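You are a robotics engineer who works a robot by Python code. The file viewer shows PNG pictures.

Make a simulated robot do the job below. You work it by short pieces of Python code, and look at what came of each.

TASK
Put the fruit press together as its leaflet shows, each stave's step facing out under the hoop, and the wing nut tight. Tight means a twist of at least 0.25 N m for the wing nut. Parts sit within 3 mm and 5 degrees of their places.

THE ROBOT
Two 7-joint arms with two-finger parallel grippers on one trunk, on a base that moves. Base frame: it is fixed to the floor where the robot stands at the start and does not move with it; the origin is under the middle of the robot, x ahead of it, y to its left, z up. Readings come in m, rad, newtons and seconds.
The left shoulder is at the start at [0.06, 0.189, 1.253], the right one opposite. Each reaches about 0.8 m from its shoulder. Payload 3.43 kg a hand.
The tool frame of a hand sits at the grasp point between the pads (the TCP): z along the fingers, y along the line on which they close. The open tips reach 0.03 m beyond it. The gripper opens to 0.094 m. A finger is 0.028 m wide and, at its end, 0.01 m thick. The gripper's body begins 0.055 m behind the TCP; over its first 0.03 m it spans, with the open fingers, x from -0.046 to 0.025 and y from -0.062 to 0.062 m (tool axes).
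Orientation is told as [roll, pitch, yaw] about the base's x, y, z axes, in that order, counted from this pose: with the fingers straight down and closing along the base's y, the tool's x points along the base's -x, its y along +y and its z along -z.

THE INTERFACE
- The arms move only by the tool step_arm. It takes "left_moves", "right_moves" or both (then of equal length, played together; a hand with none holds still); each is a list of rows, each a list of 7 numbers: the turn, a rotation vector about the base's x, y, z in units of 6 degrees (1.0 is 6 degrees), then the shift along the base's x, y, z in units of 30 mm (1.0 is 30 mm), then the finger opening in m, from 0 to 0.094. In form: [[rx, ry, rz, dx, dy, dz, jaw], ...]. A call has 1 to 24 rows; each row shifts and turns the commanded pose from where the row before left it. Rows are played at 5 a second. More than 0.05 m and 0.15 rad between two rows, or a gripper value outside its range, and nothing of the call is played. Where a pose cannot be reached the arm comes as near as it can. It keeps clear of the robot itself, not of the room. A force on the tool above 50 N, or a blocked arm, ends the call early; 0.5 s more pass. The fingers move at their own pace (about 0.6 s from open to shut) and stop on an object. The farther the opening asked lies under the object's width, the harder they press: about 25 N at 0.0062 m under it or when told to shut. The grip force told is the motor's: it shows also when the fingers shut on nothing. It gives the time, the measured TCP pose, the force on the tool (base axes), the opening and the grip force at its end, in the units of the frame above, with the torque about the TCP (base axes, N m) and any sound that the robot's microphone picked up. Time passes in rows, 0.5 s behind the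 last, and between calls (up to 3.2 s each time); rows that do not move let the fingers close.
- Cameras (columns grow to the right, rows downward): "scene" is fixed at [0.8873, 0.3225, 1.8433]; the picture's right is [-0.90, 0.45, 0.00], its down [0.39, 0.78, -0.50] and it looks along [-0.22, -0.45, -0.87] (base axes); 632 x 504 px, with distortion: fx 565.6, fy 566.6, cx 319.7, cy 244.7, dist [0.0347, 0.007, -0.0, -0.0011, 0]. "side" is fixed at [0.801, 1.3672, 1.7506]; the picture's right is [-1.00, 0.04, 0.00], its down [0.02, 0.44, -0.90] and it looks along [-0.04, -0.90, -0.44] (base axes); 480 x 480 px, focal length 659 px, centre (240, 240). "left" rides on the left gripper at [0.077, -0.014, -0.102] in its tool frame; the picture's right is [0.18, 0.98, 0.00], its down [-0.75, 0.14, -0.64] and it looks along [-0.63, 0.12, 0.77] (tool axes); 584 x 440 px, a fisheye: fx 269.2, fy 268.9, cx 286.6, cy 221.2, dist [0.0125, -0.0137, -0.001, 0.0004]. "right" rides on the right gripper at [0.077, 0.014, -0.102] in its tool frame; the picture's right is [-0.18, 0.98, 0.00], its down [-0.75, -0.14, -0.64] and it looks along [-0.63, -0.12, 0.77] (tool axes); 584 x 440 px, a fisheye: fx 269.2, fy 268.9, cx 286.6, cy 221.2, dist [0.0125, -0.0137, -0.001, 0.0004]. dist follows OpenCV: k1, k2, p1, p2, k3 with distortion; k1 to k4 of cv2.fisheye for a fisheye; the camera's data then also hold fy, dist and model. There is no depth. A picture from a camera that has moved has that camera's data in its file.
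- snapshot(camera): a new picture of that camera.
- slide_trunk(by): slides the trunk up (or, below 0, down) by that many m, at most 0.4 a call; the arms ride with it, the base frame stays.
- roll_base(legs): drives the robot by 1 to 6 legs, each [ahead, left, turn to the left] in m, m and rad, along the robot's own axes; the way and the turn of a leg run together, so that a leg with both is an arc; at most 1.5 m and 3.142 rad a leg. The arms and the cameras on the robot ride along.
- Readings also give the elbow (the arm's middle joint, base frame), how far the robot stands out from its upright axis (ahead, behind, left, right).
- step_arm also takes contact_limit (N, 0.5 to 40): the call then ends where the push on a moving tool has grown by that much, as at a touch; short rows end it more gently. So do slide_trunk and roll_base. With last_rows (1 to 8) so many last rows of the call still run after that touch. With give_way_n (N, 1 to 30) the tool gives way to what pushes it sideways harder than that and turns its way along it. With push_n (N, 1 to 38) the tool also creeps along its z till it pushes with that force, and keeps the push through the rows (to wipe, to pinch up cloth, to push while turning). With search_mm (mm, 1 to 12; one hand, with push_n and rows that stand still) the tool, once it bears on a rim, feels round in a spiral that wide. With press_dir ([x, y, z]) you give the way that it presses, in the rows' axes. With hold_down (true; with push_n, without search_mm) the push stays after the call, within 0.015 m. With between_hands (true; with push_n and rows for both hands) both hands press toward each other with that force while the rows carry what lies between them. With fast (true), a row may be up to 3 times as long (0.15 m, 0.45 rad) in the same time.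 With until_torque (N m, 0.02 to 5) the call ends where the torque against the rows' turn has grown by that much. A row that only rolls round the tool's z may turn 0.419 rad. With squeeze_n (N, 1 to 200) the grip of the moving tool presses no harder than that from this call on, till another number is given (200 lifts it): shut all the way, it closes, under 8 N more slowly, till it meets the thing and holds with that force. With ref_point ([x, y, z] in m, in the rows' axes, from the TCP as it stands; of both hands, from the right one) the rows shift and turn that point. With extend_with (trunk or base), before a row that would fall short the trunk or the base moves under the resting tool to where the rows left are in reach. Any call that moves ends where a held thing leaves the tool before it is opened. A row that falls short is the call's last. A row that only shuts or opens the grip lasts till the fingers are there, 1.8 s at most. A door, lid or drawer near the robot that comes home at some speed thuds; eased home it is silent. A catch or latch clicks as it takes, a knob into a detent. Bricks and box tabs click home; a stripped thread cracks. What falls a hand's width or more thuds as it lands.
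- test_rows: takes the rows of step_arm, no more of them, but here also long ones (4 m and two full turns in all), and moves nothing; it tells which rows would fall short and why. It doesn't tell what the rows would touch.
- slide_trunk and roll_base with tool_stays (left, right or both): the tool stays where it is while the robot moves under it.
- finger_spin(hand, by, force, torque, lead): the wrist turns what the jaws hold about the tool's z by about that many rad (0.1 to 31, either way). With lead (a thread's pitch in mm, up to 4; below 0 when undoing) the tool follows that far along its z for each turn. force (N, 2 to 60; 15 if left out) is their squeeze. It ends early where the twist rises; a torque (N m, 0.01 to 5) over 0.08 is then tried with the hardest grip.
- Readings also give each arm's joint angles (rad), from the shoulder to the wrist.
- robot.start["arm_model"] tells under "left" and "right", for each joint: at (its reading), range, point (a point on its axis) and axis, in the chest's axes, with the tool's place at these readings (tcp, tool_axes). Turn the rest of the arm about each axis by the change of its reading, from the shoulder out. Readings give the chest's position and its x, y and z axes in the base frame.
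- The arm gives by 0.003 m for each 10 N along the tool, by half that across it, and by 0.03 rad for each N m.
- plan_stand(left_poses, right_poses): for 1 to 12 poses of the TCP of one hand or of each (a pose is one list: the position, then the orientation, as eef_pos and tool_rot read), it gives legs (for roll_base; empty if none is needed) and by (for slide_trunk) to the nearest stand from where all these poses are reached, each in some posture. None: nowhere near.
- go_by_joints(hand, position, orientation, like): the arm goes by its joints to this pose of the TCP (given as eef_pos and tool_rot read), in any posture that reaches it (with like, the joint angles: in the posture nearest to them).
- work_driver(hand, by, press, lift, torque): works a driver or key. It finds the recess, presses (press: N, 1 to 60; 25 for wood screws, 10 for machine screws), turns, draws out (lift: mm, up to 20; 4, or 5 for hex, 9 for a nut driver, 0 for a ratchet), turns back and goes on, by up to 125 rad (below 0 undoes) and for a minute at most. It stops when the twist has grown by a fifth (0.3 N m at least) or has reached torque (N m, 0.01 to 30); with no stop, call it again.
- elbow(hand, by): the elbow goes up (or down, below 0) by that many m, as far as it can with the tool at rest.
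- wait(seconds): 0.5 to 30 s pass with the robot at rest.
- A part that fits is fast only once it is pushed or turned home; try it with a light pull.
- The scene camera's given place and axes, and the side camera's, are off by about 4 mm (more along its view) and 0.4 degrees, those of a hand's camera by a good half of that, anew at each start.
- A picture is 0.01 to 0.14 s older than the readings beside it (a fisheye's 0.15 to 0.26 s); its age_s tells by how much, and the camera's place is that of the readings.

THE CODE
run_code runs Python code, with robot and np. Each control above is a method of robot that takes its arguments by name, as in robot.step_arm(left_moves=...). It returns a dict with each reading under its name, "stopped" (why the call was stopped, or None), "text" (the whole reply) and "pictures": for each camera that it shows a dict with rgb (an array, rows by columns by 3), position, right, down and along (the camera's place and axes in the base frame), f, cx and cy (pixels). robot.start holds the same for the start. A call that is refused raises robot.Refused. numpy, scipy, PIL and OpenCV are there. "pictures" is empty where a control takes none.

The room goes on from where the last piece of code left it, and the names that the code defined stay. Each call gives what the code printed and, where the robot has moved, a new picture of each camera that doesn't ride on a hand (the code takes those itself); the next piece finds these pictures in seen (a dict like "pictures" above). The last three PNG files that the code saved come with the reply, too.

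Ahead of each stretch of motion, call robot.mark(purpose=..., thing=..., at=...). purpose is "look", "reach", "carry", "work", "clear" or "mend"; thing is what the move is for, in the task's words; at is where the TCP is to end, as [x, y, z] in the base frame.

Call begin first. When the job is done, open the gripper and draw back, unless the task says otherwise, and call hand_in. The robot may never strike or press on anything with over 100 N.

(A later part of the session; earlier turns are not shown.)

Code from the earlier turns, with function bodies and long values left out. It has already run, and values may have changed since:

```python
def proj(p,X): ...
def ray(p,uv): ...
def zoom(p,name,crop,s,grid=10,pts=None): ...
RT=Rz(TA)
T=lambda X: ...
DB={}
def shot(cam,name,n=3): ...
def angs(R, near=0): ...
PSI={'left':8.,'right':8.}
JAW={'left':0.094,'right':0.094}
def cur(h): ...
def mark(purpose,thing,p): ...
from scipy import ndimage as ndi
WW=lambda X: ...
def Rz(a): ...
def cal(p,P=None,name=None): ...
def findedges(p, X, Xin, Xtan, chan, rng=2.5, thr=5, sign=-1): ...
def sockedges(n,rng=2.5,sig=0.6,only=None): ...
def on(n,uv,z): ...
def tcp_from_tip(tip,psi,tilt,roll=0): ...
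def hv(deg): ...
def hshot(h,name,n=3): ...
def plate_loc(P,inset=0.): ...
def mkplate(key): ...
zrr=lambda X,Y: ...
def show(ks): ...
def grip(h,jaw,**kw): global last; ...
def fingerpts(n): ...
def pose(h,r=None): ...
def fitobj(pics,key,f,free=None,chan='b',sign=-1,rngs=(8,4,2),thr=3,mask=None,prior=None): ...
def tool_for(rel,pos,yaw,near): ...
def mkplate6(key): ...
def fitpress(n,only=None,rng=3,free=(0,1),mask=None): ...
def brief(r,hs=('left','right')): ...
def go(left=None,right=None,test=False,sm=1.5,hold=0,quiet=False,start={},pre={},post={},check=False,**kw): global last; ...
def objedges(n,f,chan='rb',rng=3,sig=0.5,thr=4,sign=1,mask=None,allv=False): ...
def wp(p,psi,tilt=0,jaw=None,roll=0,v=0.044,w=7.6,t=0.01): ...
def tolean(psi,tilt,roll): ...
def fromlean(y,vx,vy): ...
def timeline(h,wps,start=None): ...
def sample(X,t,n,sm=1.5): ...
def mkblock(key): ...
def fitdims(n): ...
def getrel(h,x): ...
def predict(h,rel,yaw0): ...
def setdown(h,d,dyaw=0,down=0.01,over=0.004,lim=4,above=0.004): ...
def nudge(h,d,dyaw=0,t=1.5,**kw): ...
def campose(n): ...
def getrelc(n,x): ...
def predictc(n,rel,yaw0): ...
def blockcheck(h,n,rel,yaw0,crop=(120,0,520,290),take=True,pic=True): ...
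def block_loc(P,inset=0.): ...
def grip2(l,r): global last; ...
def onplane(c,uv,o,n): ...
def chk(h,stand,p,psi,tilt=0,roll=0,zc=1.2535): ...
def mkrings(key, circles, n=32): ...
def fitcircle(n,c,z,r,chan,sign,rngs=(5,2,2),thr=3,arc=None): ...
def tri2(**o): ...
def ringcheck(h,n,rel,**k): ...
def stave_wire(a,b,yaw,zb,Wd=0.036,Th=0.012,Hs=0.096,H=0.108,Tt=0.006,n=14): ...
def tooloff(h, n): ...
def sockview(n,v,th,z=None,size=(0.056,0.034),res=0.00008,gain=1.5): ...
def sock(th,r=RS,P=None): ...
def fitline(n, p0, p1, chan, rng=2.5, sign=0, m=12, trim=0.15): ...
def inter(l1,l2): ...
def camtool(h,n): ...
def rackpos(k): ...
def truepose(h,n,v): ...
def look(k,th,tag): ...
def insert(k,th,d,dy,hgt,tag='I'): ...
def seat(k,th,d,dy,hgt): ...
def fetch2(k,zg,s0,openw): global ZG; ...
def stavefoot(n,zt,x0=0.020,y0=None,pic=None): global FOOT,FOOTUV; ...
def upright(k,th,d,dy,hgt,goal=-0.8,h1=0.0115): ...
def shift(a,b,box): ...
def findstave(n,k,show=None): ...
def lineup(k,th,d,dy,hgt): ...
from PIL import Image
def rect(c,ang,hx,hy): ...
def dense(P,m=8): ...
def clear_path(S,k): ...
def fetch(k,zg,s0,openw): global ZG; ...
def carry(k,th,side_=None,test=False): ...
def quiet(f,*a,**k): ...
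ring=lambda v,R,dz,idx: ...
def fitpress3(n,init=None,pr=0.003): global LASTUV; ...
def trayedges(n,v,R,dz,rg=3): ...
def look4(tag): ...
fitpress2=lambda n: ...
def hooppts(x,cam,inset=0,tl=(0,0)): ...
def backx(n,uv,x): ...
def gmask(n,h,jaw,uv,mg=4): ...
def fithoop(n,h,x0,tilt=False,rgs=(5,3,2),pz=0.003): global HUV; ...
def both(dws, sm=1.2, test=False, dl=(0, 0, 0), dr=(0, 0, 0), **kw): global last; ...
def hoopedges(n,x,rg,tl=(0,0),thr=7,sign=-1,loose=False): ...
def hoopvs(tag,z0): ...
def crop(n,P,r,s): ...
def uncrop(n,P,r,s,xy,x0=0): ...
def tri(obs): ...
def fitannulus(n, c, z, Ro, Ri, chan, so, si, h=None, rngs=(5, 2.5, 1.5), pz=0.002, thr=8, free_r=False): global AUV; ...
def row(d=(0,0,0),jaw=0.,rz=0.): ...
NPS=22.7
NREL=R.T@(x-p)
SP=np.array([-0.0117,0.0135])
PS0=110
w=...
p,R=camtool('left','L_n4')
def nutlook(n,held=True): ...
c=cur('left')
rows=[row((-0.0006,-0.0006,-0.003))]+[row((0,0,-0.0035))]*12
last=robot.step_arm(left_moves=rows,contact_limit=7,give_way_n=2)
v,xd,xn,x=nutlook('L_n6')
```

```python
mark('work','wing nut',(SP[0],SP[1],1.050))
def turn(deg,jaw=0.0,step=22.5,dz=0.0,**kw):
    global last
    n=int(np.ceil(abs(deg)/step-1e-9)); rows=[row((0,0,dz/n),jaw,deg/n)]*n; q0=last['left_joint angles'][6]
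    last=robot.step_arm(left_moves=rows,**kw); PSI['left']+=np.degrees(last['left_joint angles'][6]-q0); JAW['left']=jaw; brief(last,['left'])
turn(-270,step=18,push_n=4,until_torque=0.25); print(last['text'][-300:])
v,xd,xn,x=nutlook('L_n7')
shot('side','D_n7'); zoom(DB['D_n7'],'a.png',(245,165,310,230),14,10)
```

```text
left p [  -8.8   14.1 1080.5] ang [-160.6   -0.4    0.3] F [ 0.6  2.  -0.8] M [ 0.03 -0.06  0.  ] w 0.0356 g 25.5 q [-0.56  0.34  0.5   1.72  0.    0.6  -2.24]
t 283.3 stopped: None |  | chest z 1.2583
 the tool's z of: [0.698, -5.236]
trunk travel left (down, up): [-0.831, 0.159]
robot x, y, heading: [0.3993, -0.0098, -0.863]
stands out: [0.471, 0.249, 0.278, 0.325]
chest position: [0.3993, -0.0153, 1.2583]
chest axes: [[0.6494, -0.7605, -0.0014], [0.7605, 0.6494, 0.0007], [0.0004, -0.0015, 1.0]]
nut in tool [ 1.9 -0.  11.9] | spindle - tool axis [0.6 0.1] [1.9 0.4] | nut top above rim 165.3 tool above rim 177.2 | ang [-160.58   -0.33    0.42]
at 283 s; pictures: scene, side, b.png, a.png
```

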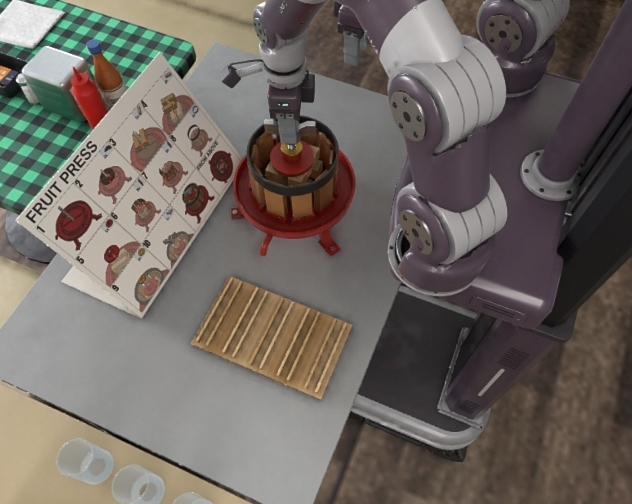

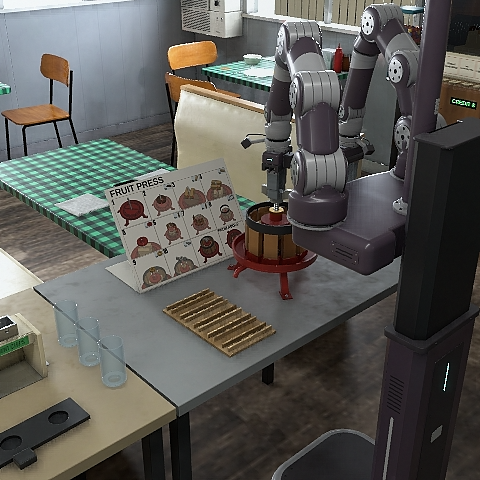

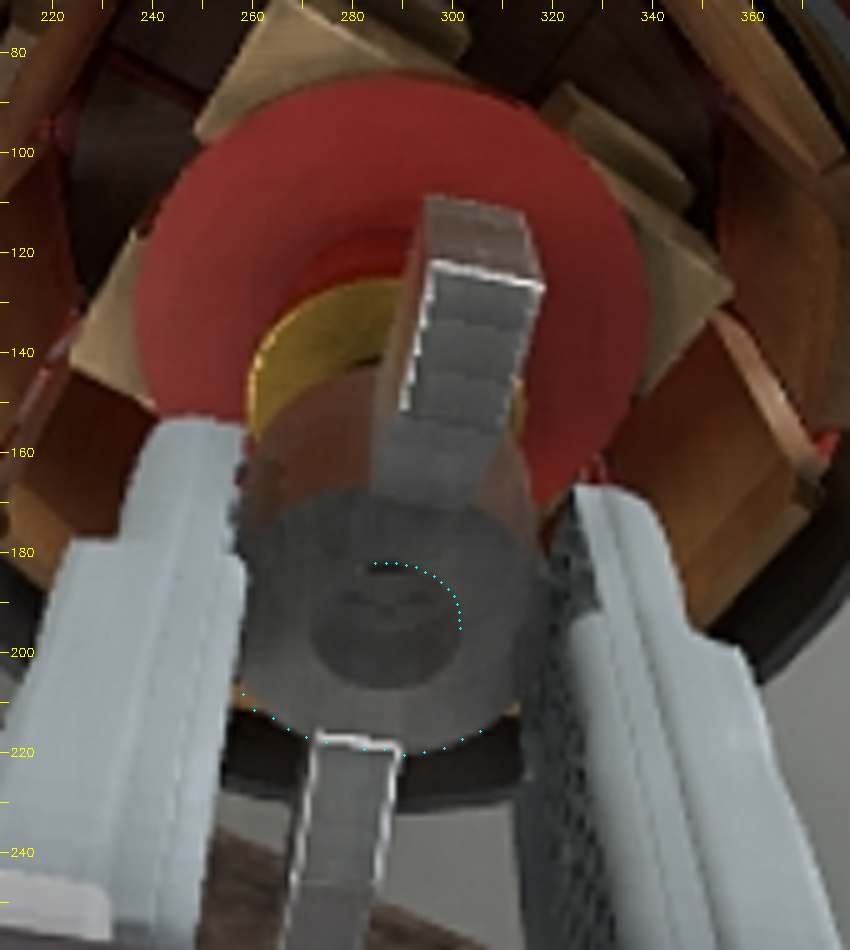

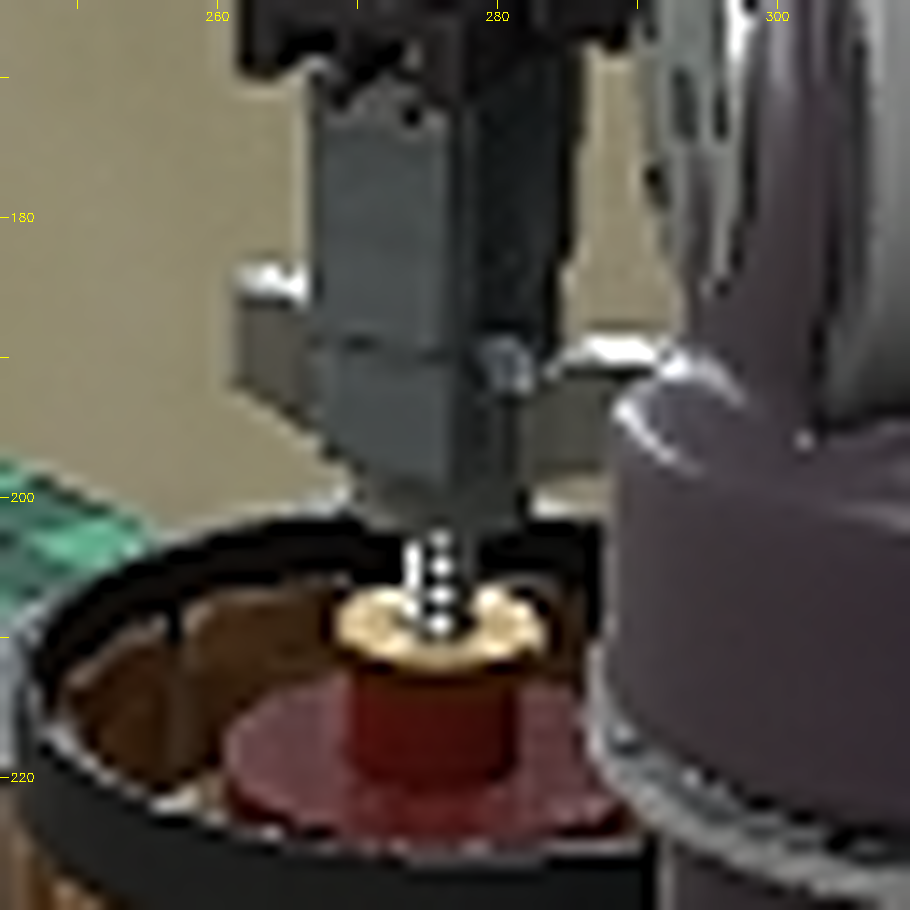

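```python
def back_rows(deg,d=(0,0,0),lift=0.037,op=0.048):
    d=np.array(d,float); mid=deg-12; n=int(np.ceil(mid/23.5))
    return [row(jaw=op),row((0,0,lift*0.5),op),row((d[0],d[1],lift*0.5),op,6)]+[row(jaw=op,rz=mid/n)]*n+[row((0,0,-lift*0.35),op,6),row((0,0,-lift*0.4),op),row((0,0,-lift*0.25+d[2]),op),row(jaw=0.0)]
def regrip(deg,d=(0,0,0)):
    global last
    rows=back_rows(deg,d); tx=robot.test_rows(left_moves=rows)['text']; assert 'every row is in reach' in tx,tx
    last=robot.step_arm(left_moves=rows); PSI['left']+=deg; JAW['left']=0.0; brief(last,['left'])
    assert last['stopped'] is None
NREL=np.array([0,0,0.012])
regrip(207,(0.0008,0.0002,0))
v,xd,xn,x=nutlook('L_n8')
```

```text
left p [ -10.2   14.3 1079.9] ang [46.9  0.   0.1] F [-2.3  1.8  0.4] M [ 0.12  0.06 -0.04] w 0.0357 g 24.8 q [-0.56  0.32  0.5   1.72  0.    0.59  1.38]
t 287.7 stopped: None |  | chest z 1.2582
nut in tool [ 3.   0.  12.1] | spindle - tool axis [-1.8 -1.2] [-0.9 -1. ] | nut top above rim 166.2 tool above rim 178.2 | ang [46.75 -0.06  0.03]
at 288 s; pictures: scene, side, b.png
```

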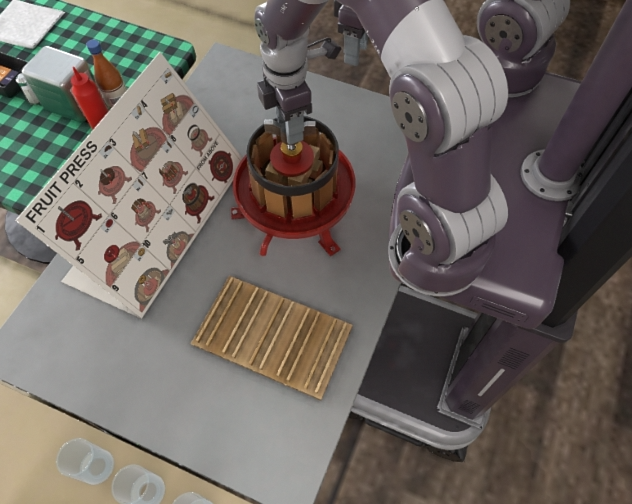

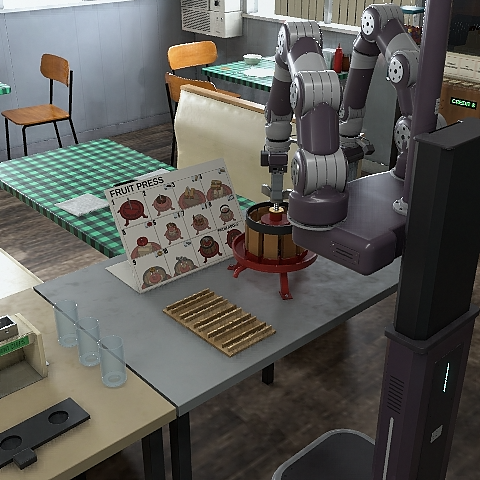

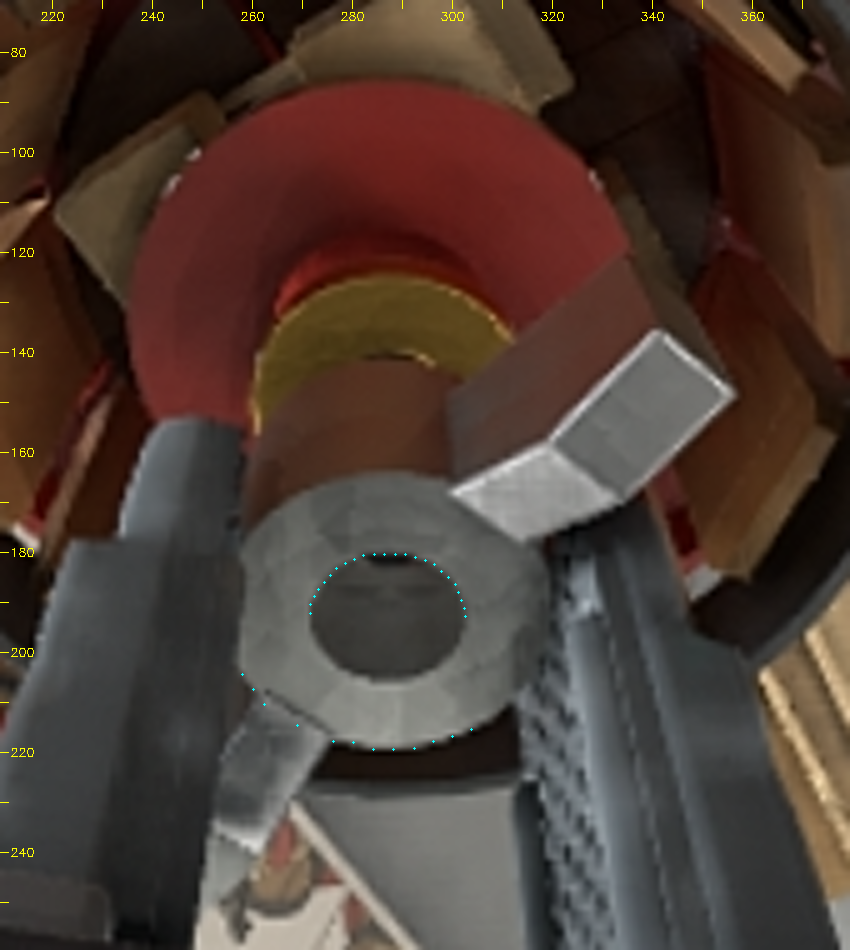

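```python
def offs(v,xd,xn): return np.r_[0.6*v[:2]+0.4*xd[:2]-xn[:2],0]
e=offs(v,xd,xn); print(e)
try: turn(-231,step=23.5,push_n=3,until_torque=0.25,ref_point=[float(u) for u in RT@e])
except robot.Refused as ex: print('refused',ex)
v,xd,xn,x=nutlook('L_n9')
```

```text
[-0.0015 -0.0011  0.    ]
left p [ -13.2   14.9 1075.8] ang [-184.5   -0.3    0.4] F [-2.7  1.6  1.2] M [-0.05 -0.06  0.04] w 0.0346 g 22.9 q [-0.57  0.33  0.52  1.72 -0.01  0.59 -2.64]
t 290.3 stopped: None |  | chest z 1.2582
nut in tool [2.5 1.3 7.6] | spindle - tool axis [ 5.3 -0.8] [ 5.2 -0.8] | nut top above rim 168.0 tool above rim 175.6 | ang [-184.45   -0.3     0.38]
at 290 s; pictures: scene, side, b.png
```

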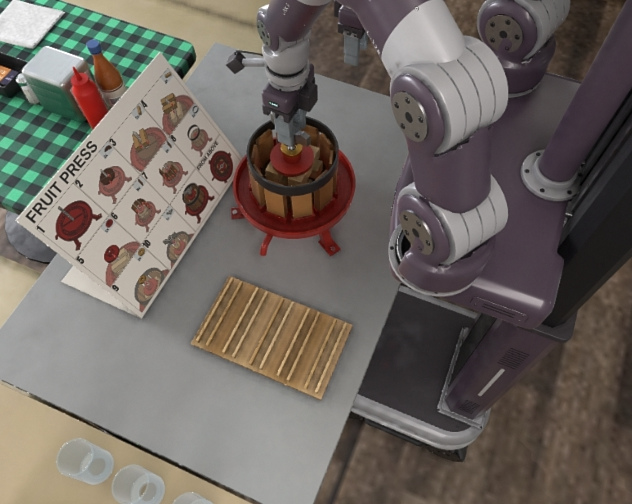

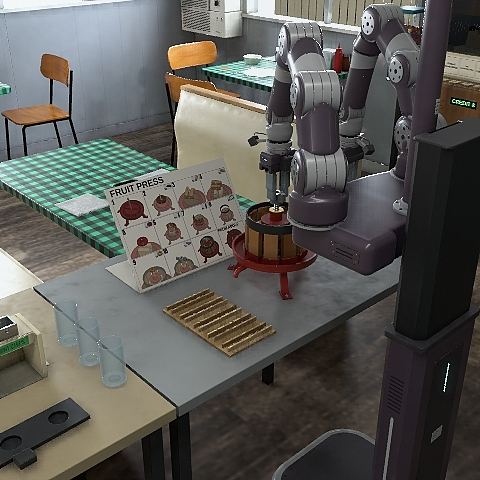

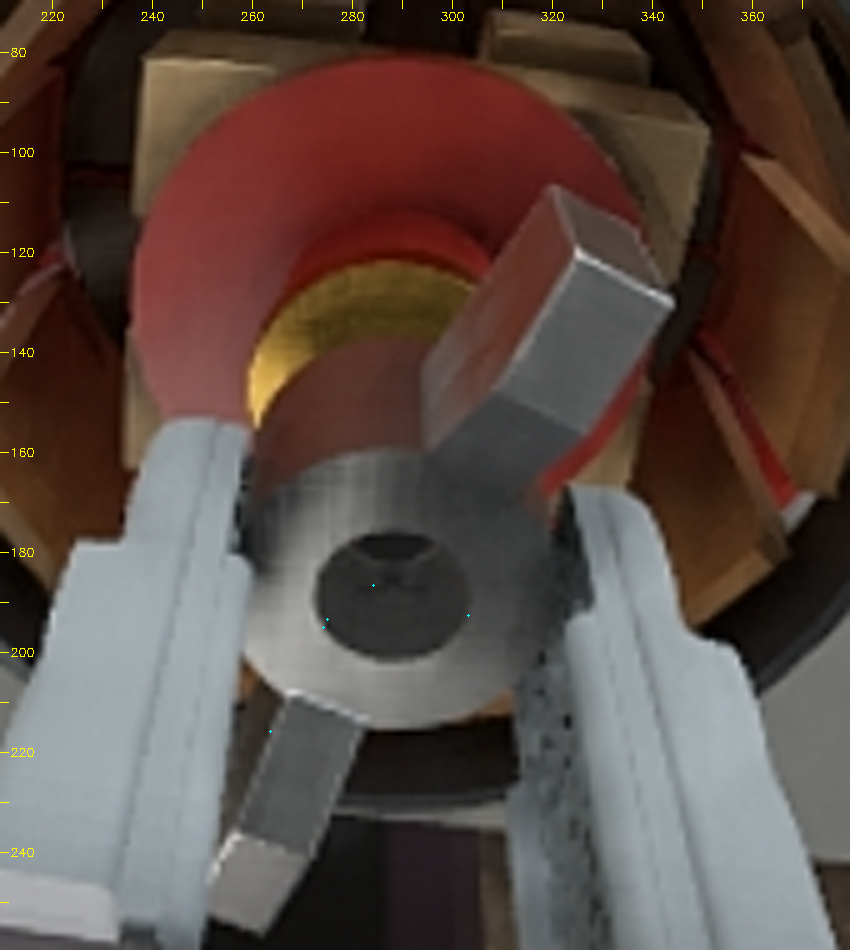

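```python
def backz(n,uv,z):
    p,R=camtool('left',n); c=cal(n); d=R.T@(ray(c,uv)@RT); o=R.T@(T(c['position'])-p); return o+d*(z-o[2])/d[2]
for n,a_,b_,zc in(('L_n9',(334.3,124.6),(287.8,188.7),0.012),('L_n8',(349,142),(286.8,192.5),0.012),('L_n7',(306.5,124.5),(286.3,194.3),0.012)):
    A=backz(n,a_,zc-0.0125); B=backz(n,b_,zc); print(n,np.round(A*1000,1),np.round(B*1000,1),np.degrees(np.arctan2(A[1]-B[1],A[0]-B[0])),np.linalg.norm((A-B)[:2]))
print([l for l in last['text'].split('\n') if 'allow a turn' in l])
print(robot.test_rows(left_moves=back_rows(315,(0.0035,-0.0008,0)))['text'],len(back_rows(315)))
```

```text
L_n9 [49.4 10.9 -0.5] [ 6.  -0.2 12. ] 14.348972099321745 0.04480028461563083
L_n8 [43.2 19.4 -0.5] [ 3.5 -0.2 12. ] 26.35131464189538 0.044250425252742115
L_n7 [46.9 -0.4 -0.5] [ 2.3 -0.2 12. ] -0.18127652134447791 0.044551439409931955
["left joints allow a turn about the tool's z of: [0.349, -5.585]"]
every row is in reach 20
at 290 s; pictures: scene, side
```

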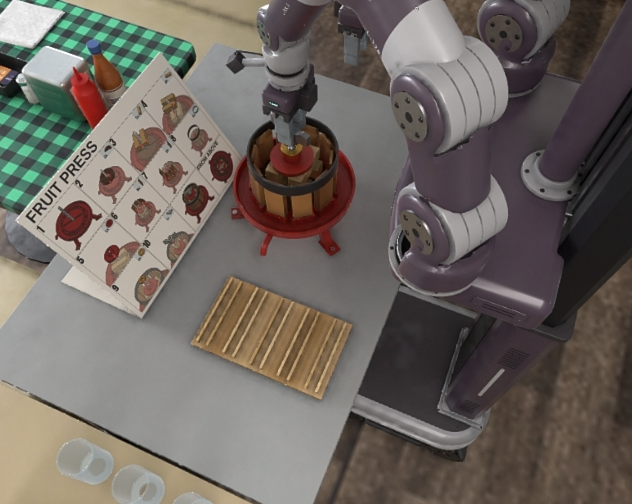

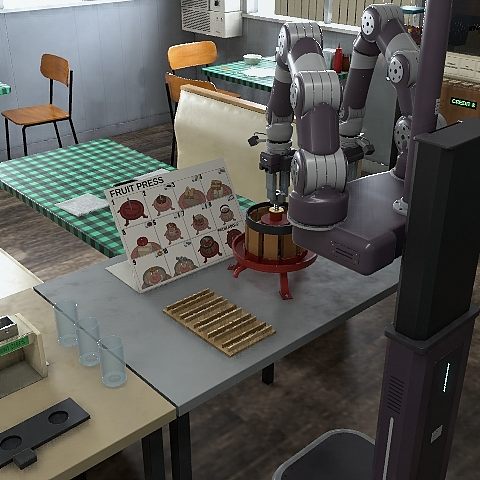

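```python
regrip(316,(0.0035,-0.0008,0))
v,xd,xn,x=nutlook('L_n10')
```

```text
left p [  -8.9   13.5 1076.1] ang [131.9  -0.3   0.4] F [ 0.2  1.6 -1.4] M [ 0.02 -0.04  0.03] w 0.0357 g 24.8 q [-0.57  0.33  0.52  1.7  -0.01  0.59  2.88]
t 295.7 stopped: None |  | chest z 1.2582
nut in tool [ 0.7  0.1 12.5] | spindle - tool axis [-0.4 -0.7] [ 0.9 -0.6] | nut top above rim 161.5 tool above rim 174.1 | ang [131.92  -0.26   0.34]
at 296 s; pictures: scene, side, b.png
```

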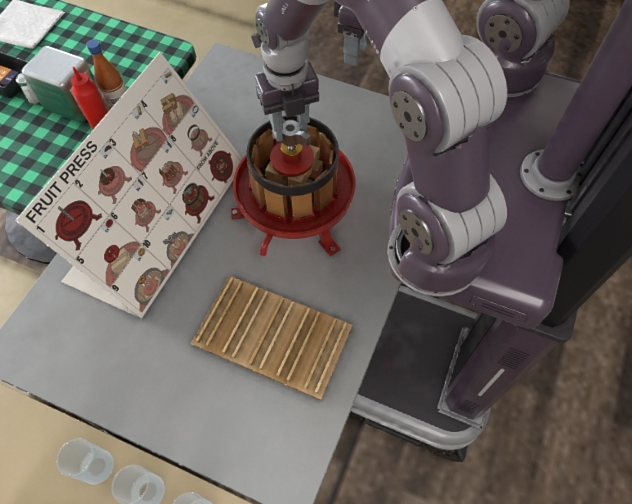

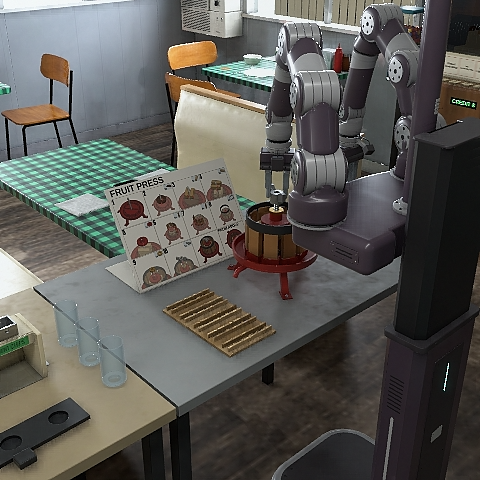

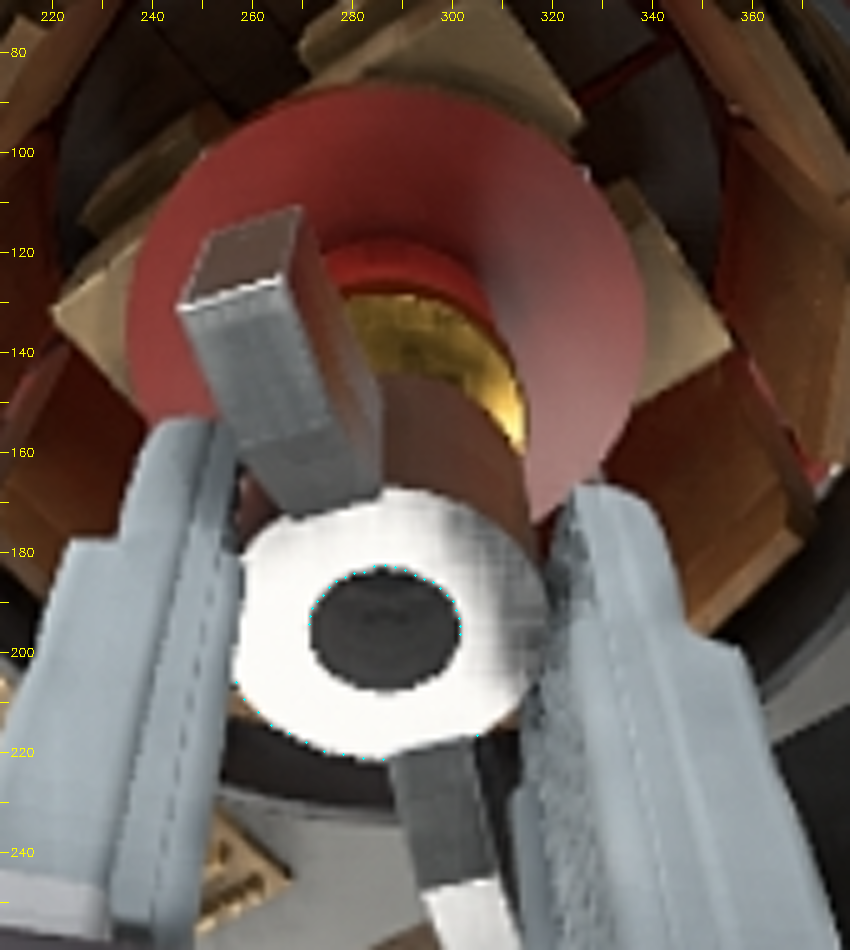

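```python
def wingphi(n,guess,zc=0.012):
    # angle of the near wing against the tool's x, from the edges of its flat top
    p,R=camtool('left',n); c=cal(n); L=ndi.gaussian_filter(DB[n]['rgb'].astype(float).mean(2),0.7); gy,gx=np.gradient(L); G=np.hypot(gx,gy); best=None
    loc=np.array([(u,s*0.005) for s in(-1,1) for u in np.linspace(0.030,0.043,8)]+[(0.0442,t) for t in np.linspace(-.004,.004,6)]*2)
    for ph in np.arange(guess-24,guess+24.1,1.0):
        Q=loc@Rz(np.radians(ph))[:2,:2].T
        for x0 in np.arange(-0.002,0.0071,0.001):
            for dz in(-0.0015,0,0.0015):
                uv=proj(c,WW(p+np.c_[Q+[x0,0],np.full(len(Q),zc-0.0125+dz)]@R.T)); sc=np.minimum(ndi.map_coordinates(G,[uv[:,1],uv[:,0]],order=1),14).mean()
                if best is None or sc>best[0]: best=(sc,ph,x0,dz,uv)
    print('wing angle',best[1],'x',round(best[2]*1000),'score',round(best[0],1)); zoom(DB[n],'b.png',(210,70,380,260),5,10,pts=best[4]); return best[1]
for n,g in(('L_n7',5),('L_n8',20),('L_n9',25),('L_n10',-25)): wingphi(n,g)
turn(-316,step=23.5,push_n=3,until_torque=0.25)
v,xd,xn,x=nutlook('L_n11'); phi=wingphi('L_n11',-27)
```

```text
wing angle 0.0 x 3 score 13.7
wing angle 25.0 x 4 score 14.0
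wing angle 15.0 x 7 score 13.0
wing angle -28.0 x 2 score 11.2
left p [  -9.3   12.6 1070.5] ang [-184.5   -0.2    0.5] F [ 2.   2.4 -0.7] M [-0.03 -0.02  0.04] w 0.0359 g 25.3 q [-0.56  0.34  0.53  1.7  -0.01  0.58 -2.65]
t 299.1 stopped: None |  | chest z 1.2582
nut in tool [ 1.7 -0.  12.4] | spindle - tool axis [ 0.8 -0.7] [ 2.  -0.3] | nut top above rim 156.8 tool above rim 169.2 | ang [-184.44   -0.39    0.35]
wing angle -31.0 x 3 score 13.8
at 299 s; pictures: scene, side, b.png
```

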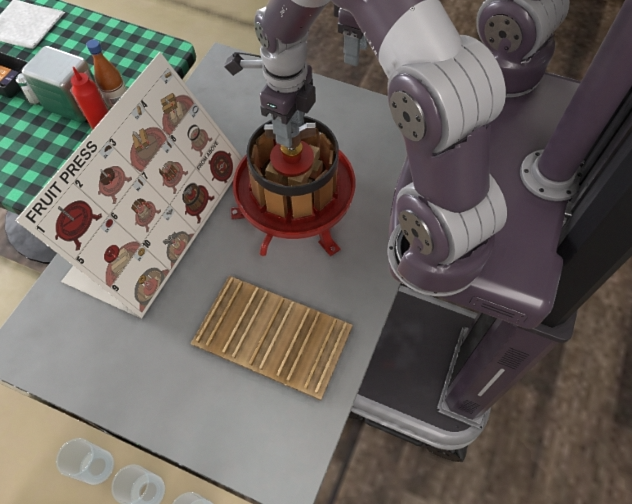

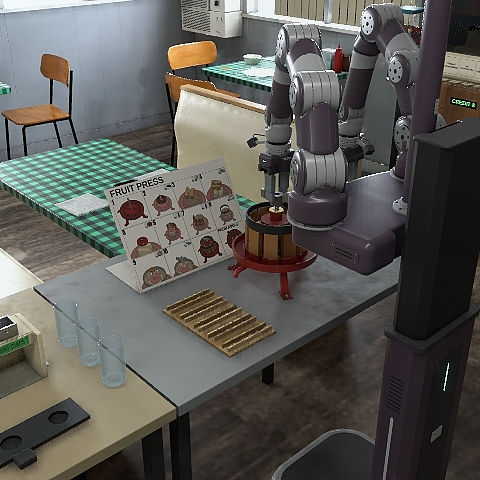

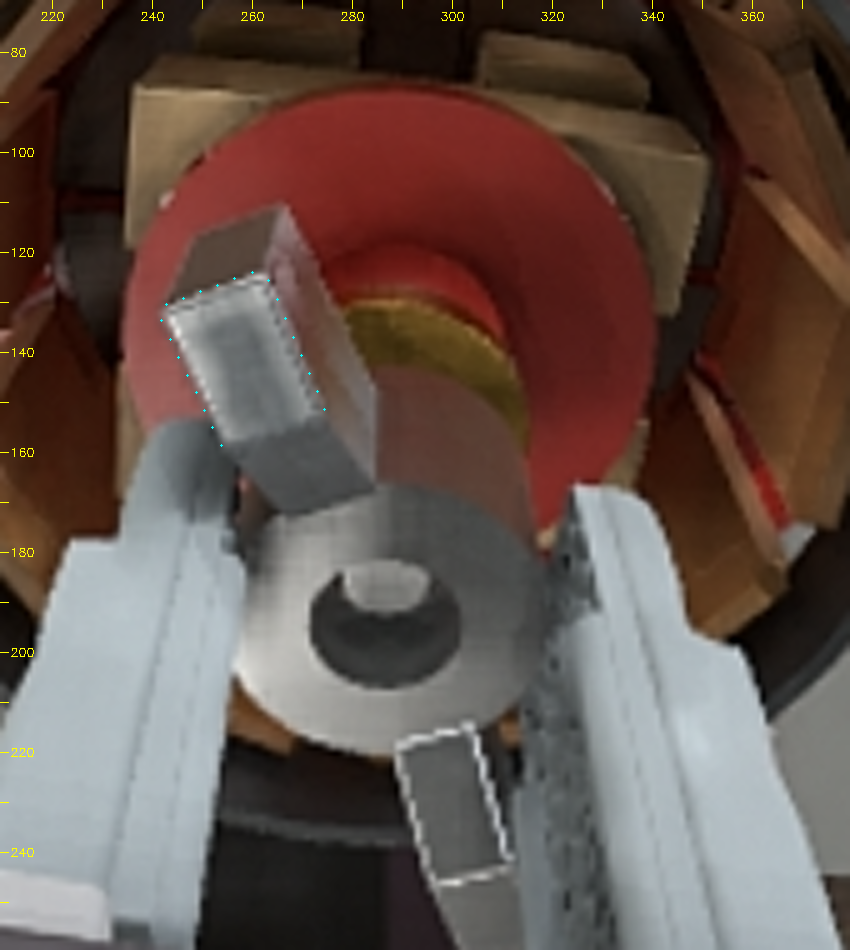

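```python
CNT=[12]
def cycle():
    global phi,v,xd,xn,x
    ps=PSI['left']; e=offs(v,xd,xn)+0.0013*hv(ps); e[2]=0; print('offset',np.round(e*1000,1)); assert np.linalg.norm(e)<0.004
    tgt=27 if phi<0 else -27; deg=(180 if phi<0 else 360)+tgt-phi
    if ps+deg>132: deg=132-ps; tgt=phi+deg-360; assert tgt>-31
    regrip(deg,0.6*e)
    assert 0.034<last['left_gripper_width']<0.0365 and np.linalg.norm(last['left_contact_force'])<10
    turn(-deg,step=23.5,push_n=3,until_torque=0.25)
    n='L_n%d'%CNT[0]; CNT[0]+=1; v,xd,xn,x=nutlook(n); phi=wingphi(n,tgt)
    return last['stopped']
for i in range(2):
    if cycle(): break
shot('side','D_n7'); zoom(DB['D_n7'],'a.png',(245,165,310,230),14,10)
```

```text
offset [-0.  -0.4  0. ]
left p [ -12.1   12.1 1071. ] ang [53.7 -0.2  0.1] F [-2.6  2.1  0.7] M [-0.09 -0.06 -0.02] w 0.0357 g 24.5 q [-0.57  0.33  0.54  1.7  -0.    0.57  1.51]
t 303.9 stopped: None |  | chest z 1.2579
left p [ -11.5   14.5 1067.6] ang [-183.9    0.     0.3] F [-1.5  6.7  2.9] M [-0.06 -0.12  0.03] w 0.0349 g 23.2 q [-0.57  0.33  0.55  1.69 -0.01  0.57 -2.63]
t 306.6 stopped: None |  | chest z 1.2578
nut in tool [ 6.1 -0.6  5.8] | spindle - tool axis [ 2.5 -0.4] [ 4.2 -0.3] | nut top above rim 159.4 tool above rim 165.2 | ang [-183.78   -0.04    0.42]
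wing angle 15.0 x 5 score 13.8
offset [ 1.9 -0.3  0. ]
left p [  -7.9   11.  1067.3] ang [132.7  -0.3   0.3] F [5.2 4.5 0.1] M [ 0.12 -0.14  0.  ] w 0.0357 g 24.5 q [-0.57  0.34  0.55  1.68 -0.01  0.58  2.9 ]
t 311.5 stopped: None |  | chest z 1.2575
left p [ -10.8   14.9 1061.5] ang [-184.5   -0.1    0.5] F [-0.7 11.7  3.5] M [-0.01 -0.09  0.03] w 0.0347 g 24.8 q [-0.57  0.35  0.56  1.68 -0.01  0.56 -2.64]
t 314.8 stopped: None |  | chest z 1.2589
nut in tool [ 2.   0.1 13.5] | spindle - tool axis [ 1.4 -0.4] [ 2.5 -0.3] | nut top above rim 146.7 tool above rim 160.2 | ang [-184.32   -0.17    0.55]
wing angle -16.0960793534058 x 5 score 13.7
at 315 s; pictures: scene, side, b.png, a.png
```

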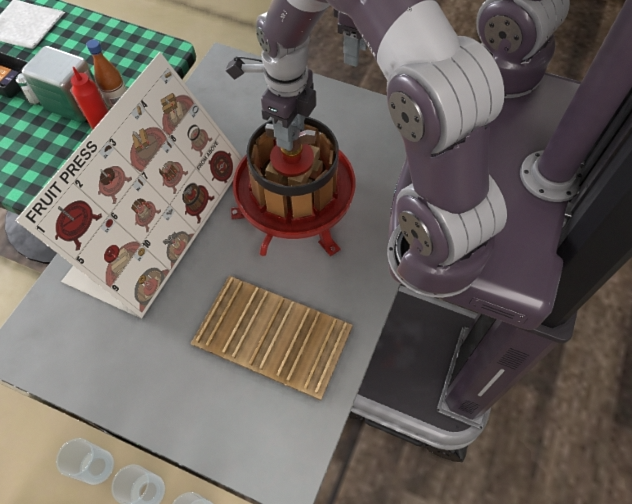

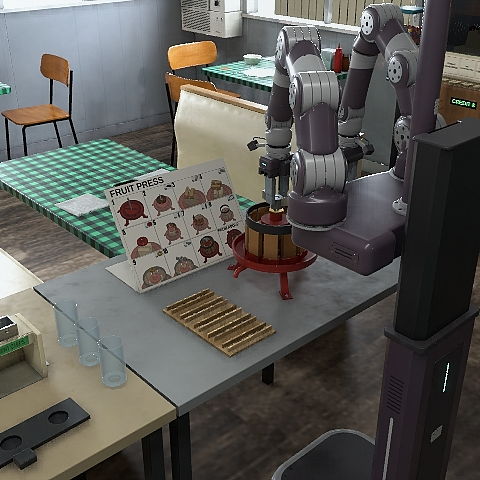

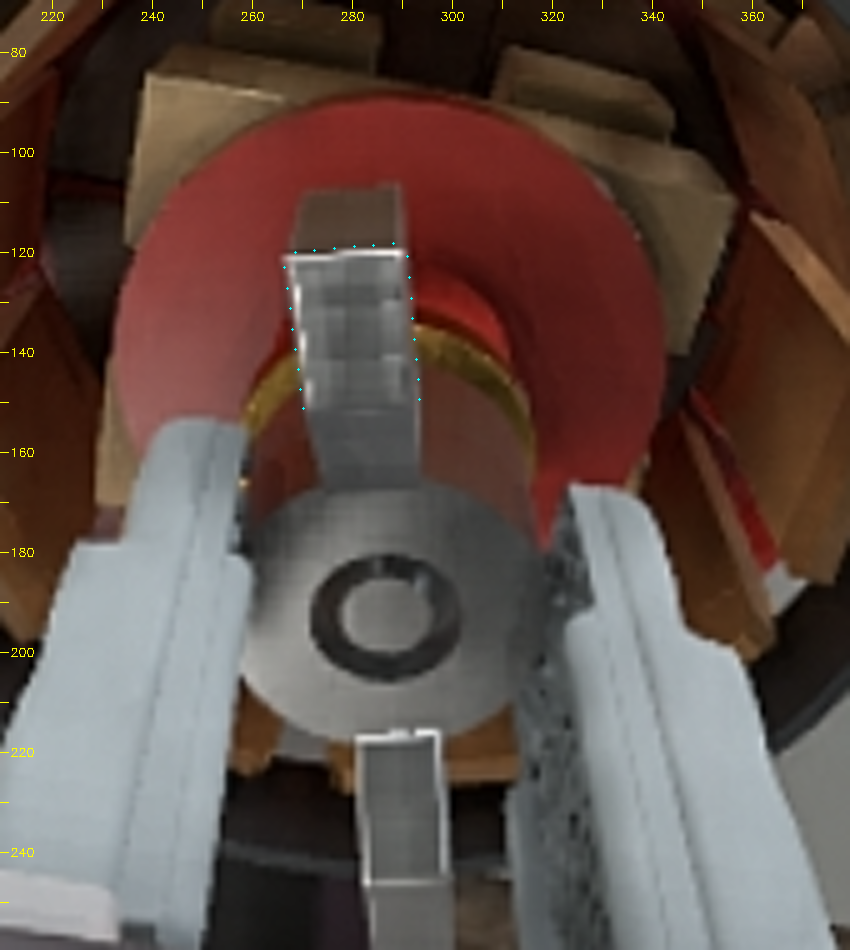

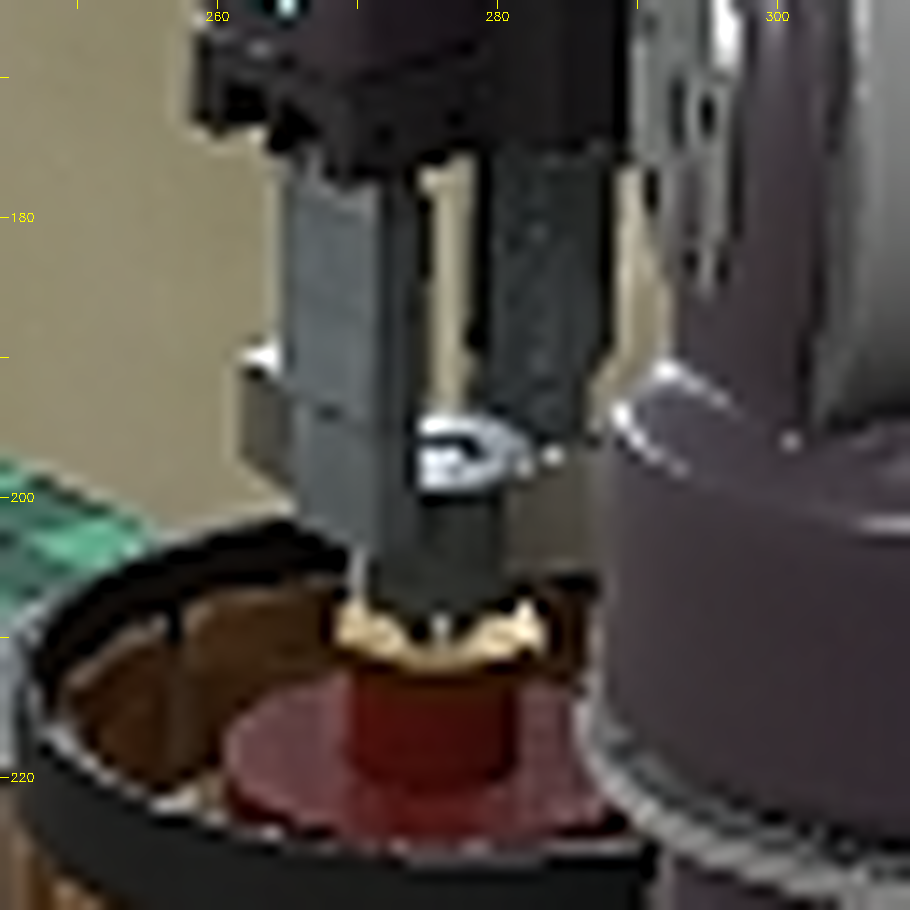

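```python
def cycle(maxdeg=None,tq=0.25):
    global phi,v,xd,xn,x
    ps=PSI['left']; e=offs(v,xd,xn)+0.0013*hv(ps); e[2]=0; F=RT.T@np.array(last['left_contact_force']); F[2]=0
    e=0.8*e+F/5500; print('shift',np.round(e*1000,1)); assert np.linalg.norm(e)<0.004
    tgt=27 if phi<0 else -27; deg=(180 if phi<0 else 360)+tgt-phi
    if ps+deg>132: deg=132-ps; tgt=phi+deg-360; assert tgt>-31
    regrip(deg,e)
    assert 0.034<last['left_gripper_width']<0.0365 and np.linalg.norm(last['left_contact_force'])<10
    turn(-(maxdeg or deg),step=23.5,push_n=3,until_torque=tq)
    n='L_n%d'%CNT[0]; CNT[0]+=1; v,xd,xn,x=nutlook(n); phi=wingphi(n,tgt)
    return last['stopped']
cycle()
def avg(cam,n,k=5):
    acc=np.mean([robot.snapshot(camera=cam)['pictures'][cam]['rgb'].astype(float) for i in range(k)],0); shot(cam,n); DB[n]['rgb']=acc.round().astype(np.uint8)
avg('side','D_n7'); zoom(DB['D_n7'],'a.png',(255,185,300,230),20,5)
```

```text
shift [0.3 1.9 0. ]
left p [ -10.4   13.8 1060. ] ang [38.7 -0.1 -0.1] F [-2.2  2.2  0.3] M [-0.01  0.09 -0.03] w 0.0357 g 24.8 q [-0.56  0.35  0.56  1.69 -0.01  0.55  1.25]
t 319.1 stopped: None |  | chest z 1.2589
left p [ -12.    13.8 1057.1] ang [-184.2   -0.3    0.3] F [-3.7  3.1  2.6] M [-0.08  0.03  0.03] w 0.0353 g 23.8 q [-0.56  0.35  0.57  1.68 -0.    0.55 -2.65]
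t 321.6 stopped: None |  | chest z 1.2589
nut in tool [ 3.1  0.  11.4] | spindle - tool axis [ 2.6 -0.5] [ 3.6 -0.4] | nut top above rim 143.3 tool above rim 154.8 | ang [-184.1    -0.36    0.37]
wing angle 21.0 x 4 score 14.0
Traceback (most recent call last):
  File "code11", line 4, in shot
    p=avg(cam,n); p['cam']=cam
  File "code155", line 14, in avg
    acc=np.mean([robot.snapshot(camera=cam)['pictures'][cam]['rgb'].astype(float) for i in range(k)],0); shot(cam,n); DB[n]['rgb']=acc.round().astype(np.uint8)
                                                                                                         ~~~~^^^^^^^
  File "code11", line 4, in shot
    p=avg(cam,n); p['cam']=cam
  File "code155", line 14, in avg
    acc=np.mean([robot.snapshot(camera=cam)['pictures'][cam]['rgb'].astype(float) for i in range(k)],0); shot(cam,n); DB[n]['rgb']=acc.round().astype(np.uint8)
                 ~~~~~~~~~~~~~~^^^^^^^^^^^^
RecursionError: maximum recursion depth exceeded
at 322 s; pictures: scene, side, b.png
```

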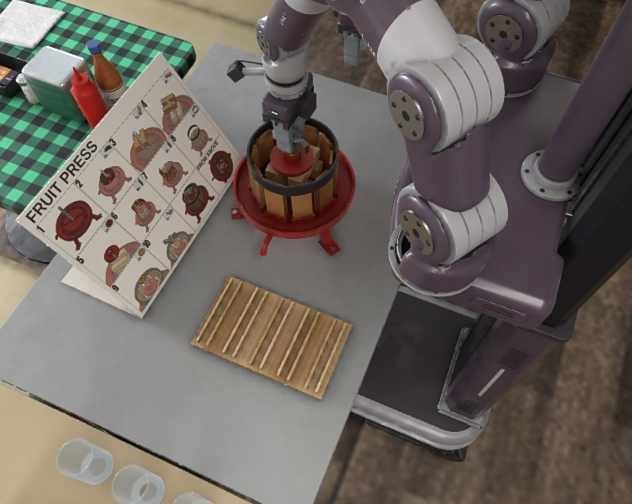

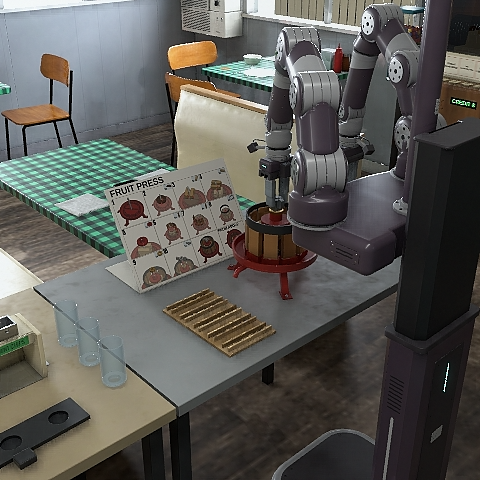

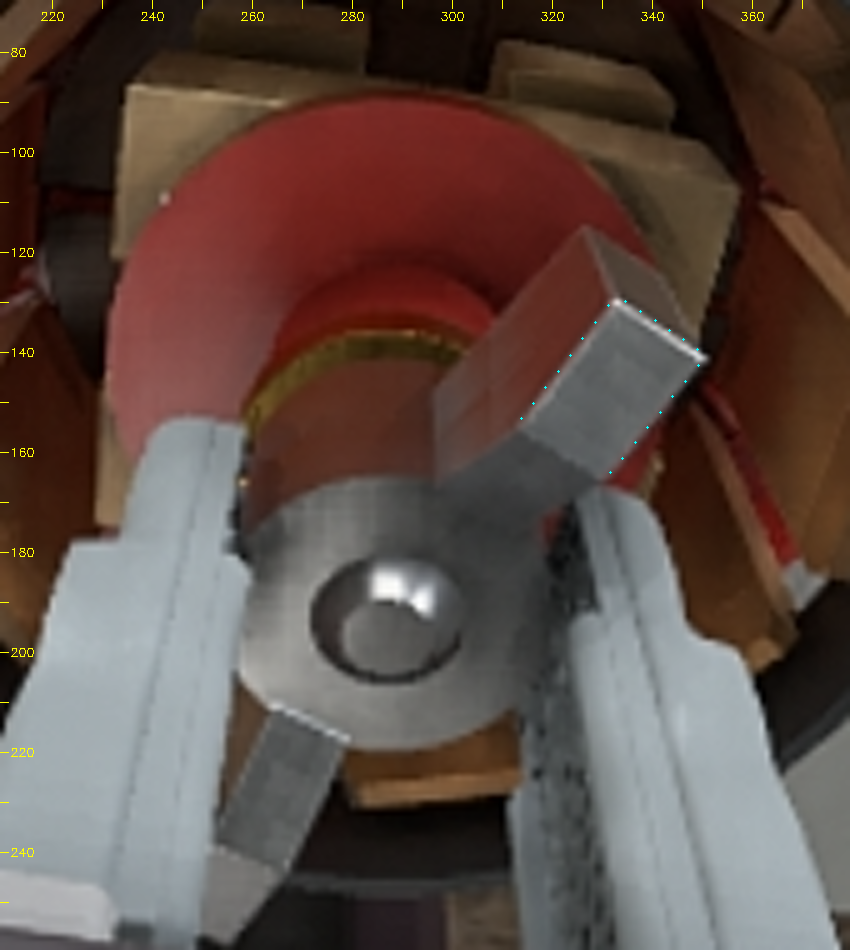

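```python
def avg(cam,n=3):
    ps=[robot.snapshot(camera=cam)['pictures'][cam] for i in range(n)]; p=dict(ps[-1]); p['rgb']=np.mean([q['rgb'].astype(float) for q in ps],0).round().astype(np.uint8); return p
shot('side','D_n8'); zoom(DB['D_n8'],'a.png',(255,185,300,230),20,5)
n='L_n14'; p,R=camtool('left',n); cc=cal(n)
# near edges of the washer's top (R 20.1) and of the hub's bottom (R 17.9), both on the spindle's axis
def zedge(n,uv,x): 
    p,R=camtool('left',n); c=cal(n); d=R.T@(ray(c,uv)@RT); o=R.T@(T(c['position'])-p); return o+d*(x-o[0])/d[0]
x0=(R.T@(x-p))[0]
print(np.round(zedge(n,(288,135.3),x0+0.0201)*1000,1),np.round(zedge(n,(288,141.2),x0+0.0179)*1000,1),np.round(zedge(n,(288,165),x0+0.0179)*1000,1))
zoom(DB[n],'b.png',(255,120,320,175),14,5)
```

```text
[23.2 -3.3 44.2] [21.  -2.9 40.3] [21.  -3.  10.1]
at 322 s; pictures: a.png, b.png
```

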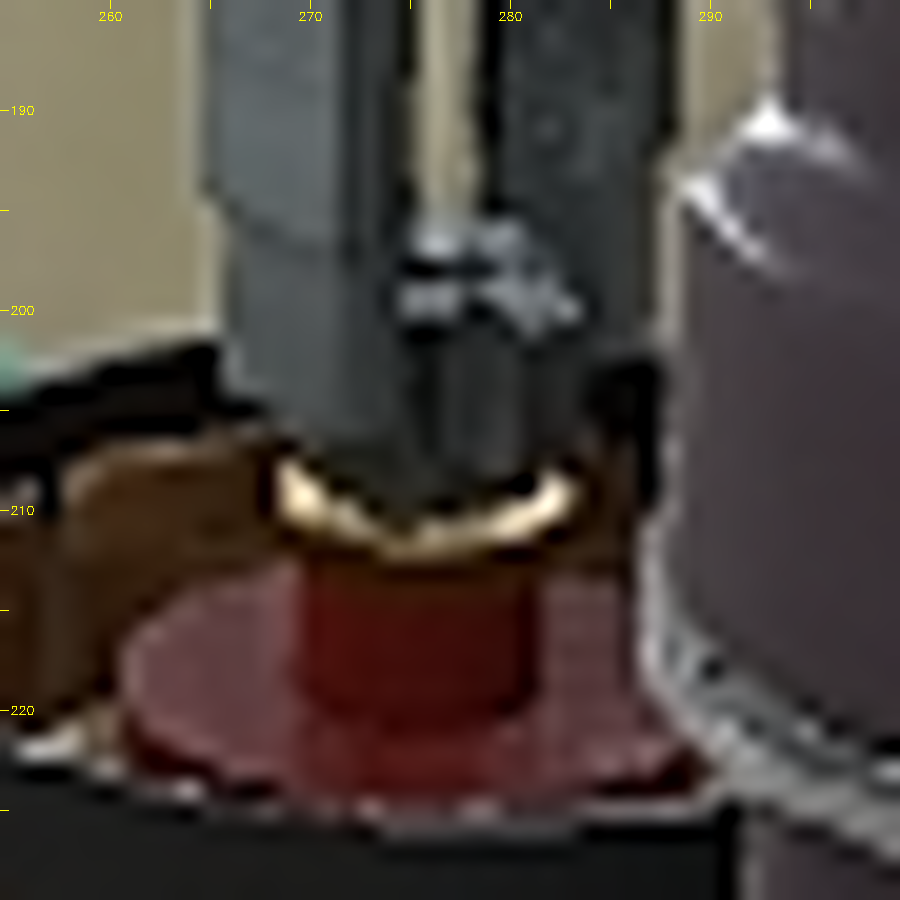

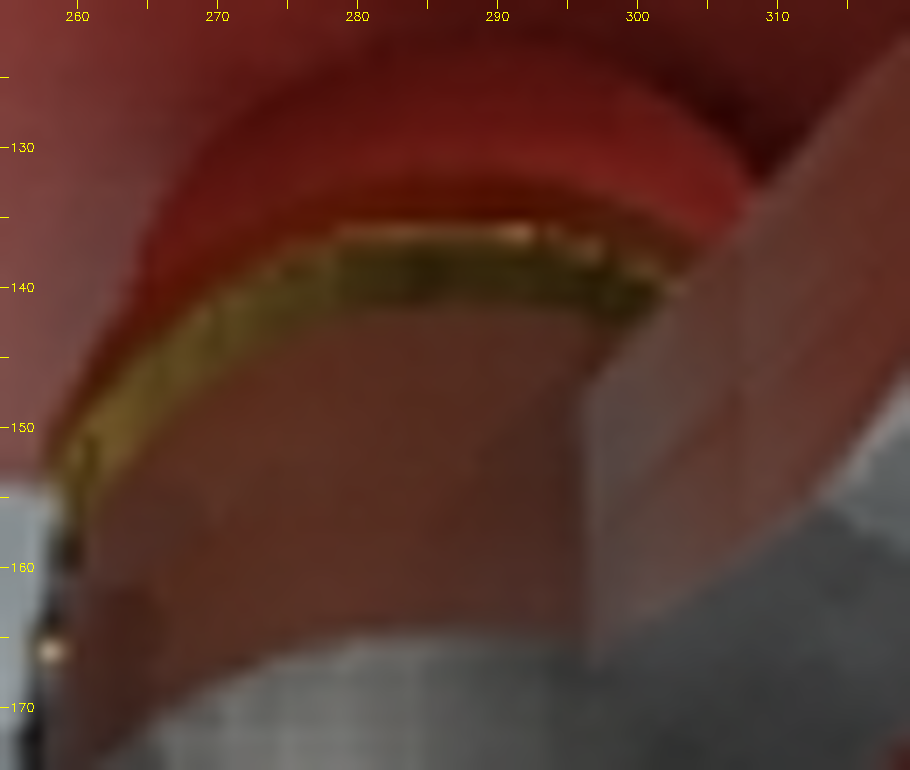

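```python
def cycle2(step,tq,deg=None):
    global phi,v,xd,xn,x
    ps=PSI['left']; e=offs(v,xd,xn)+0.0013*hv(ps); e[2]=0; F=RT.T@np.array(last['left_contact_force']); F[2]=0
    e=0.8*e+F/5500; print('shift',np.round(e*1000,1)); assert np.linalg.norm(e)<0.004
    dg=180+26-phi; regrip(dg,e)
    assert 0.034<last['left_gripper_width']<0.0365 and np.linalg.norm(last['left_contact_force'])<10
    turn(-(deg or dg),step=step,push_n=3,until_torque=tq); print([l for l in last['text'].split('\n') if 'sound' in l or 'heard' in l])
    n='L_n%d'%CNT[0]; CNT[0]+=1; v,xd,xn,x=nutlook(n); phi=wingphi(n,15)
    return last['stopped']
cycle2(18,0.3)
shot('side','D_n9'); zoom(DB['D_n9'],'a.png',(255,185,300,230),20,5)
zoom(DB['L_n15'],'c.png',(255,120,320,175),14,5)
```

```text
shift [0.7 0.3 0. ]
left p [  -7.8   13.7 1054.4] ang [ 0.4 -0.1  0.1] F [0.6 1.7 0. ] M [-0.11 -0.07 -0.03] w 0.0354 g 24.9 q [-0.56  0.36  0.57  1.68  0.    0.53  0.57]
t 325.5 stopped: None |  | chest z 1.2583
left p [ -10.    13.9 1051.9] ang [-184.9   -0.4    0.1] F [-2.6 -0.6  1.5] M [-0.14  0.12 -0.03] w 0.0348 g 25.1 q [-0.56  0.36  0.58  1.67  0.    0.54 -2.67]
t 328.2 stopped: None |  | chest z 1.2584
[]
nut in tool [2.3 0.2 9.6] | spindle - tool axis [ 2.1 -0.7] [ 2.9 -0.3] | nut top above rim 140.5 tool above rim 150.1 | ang [-184.79   -0.35    0.03]
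wing angle 19.0 x 2 score 13.8
at 328 s; pictures: scene, side, b.png, a.png, c.png
```

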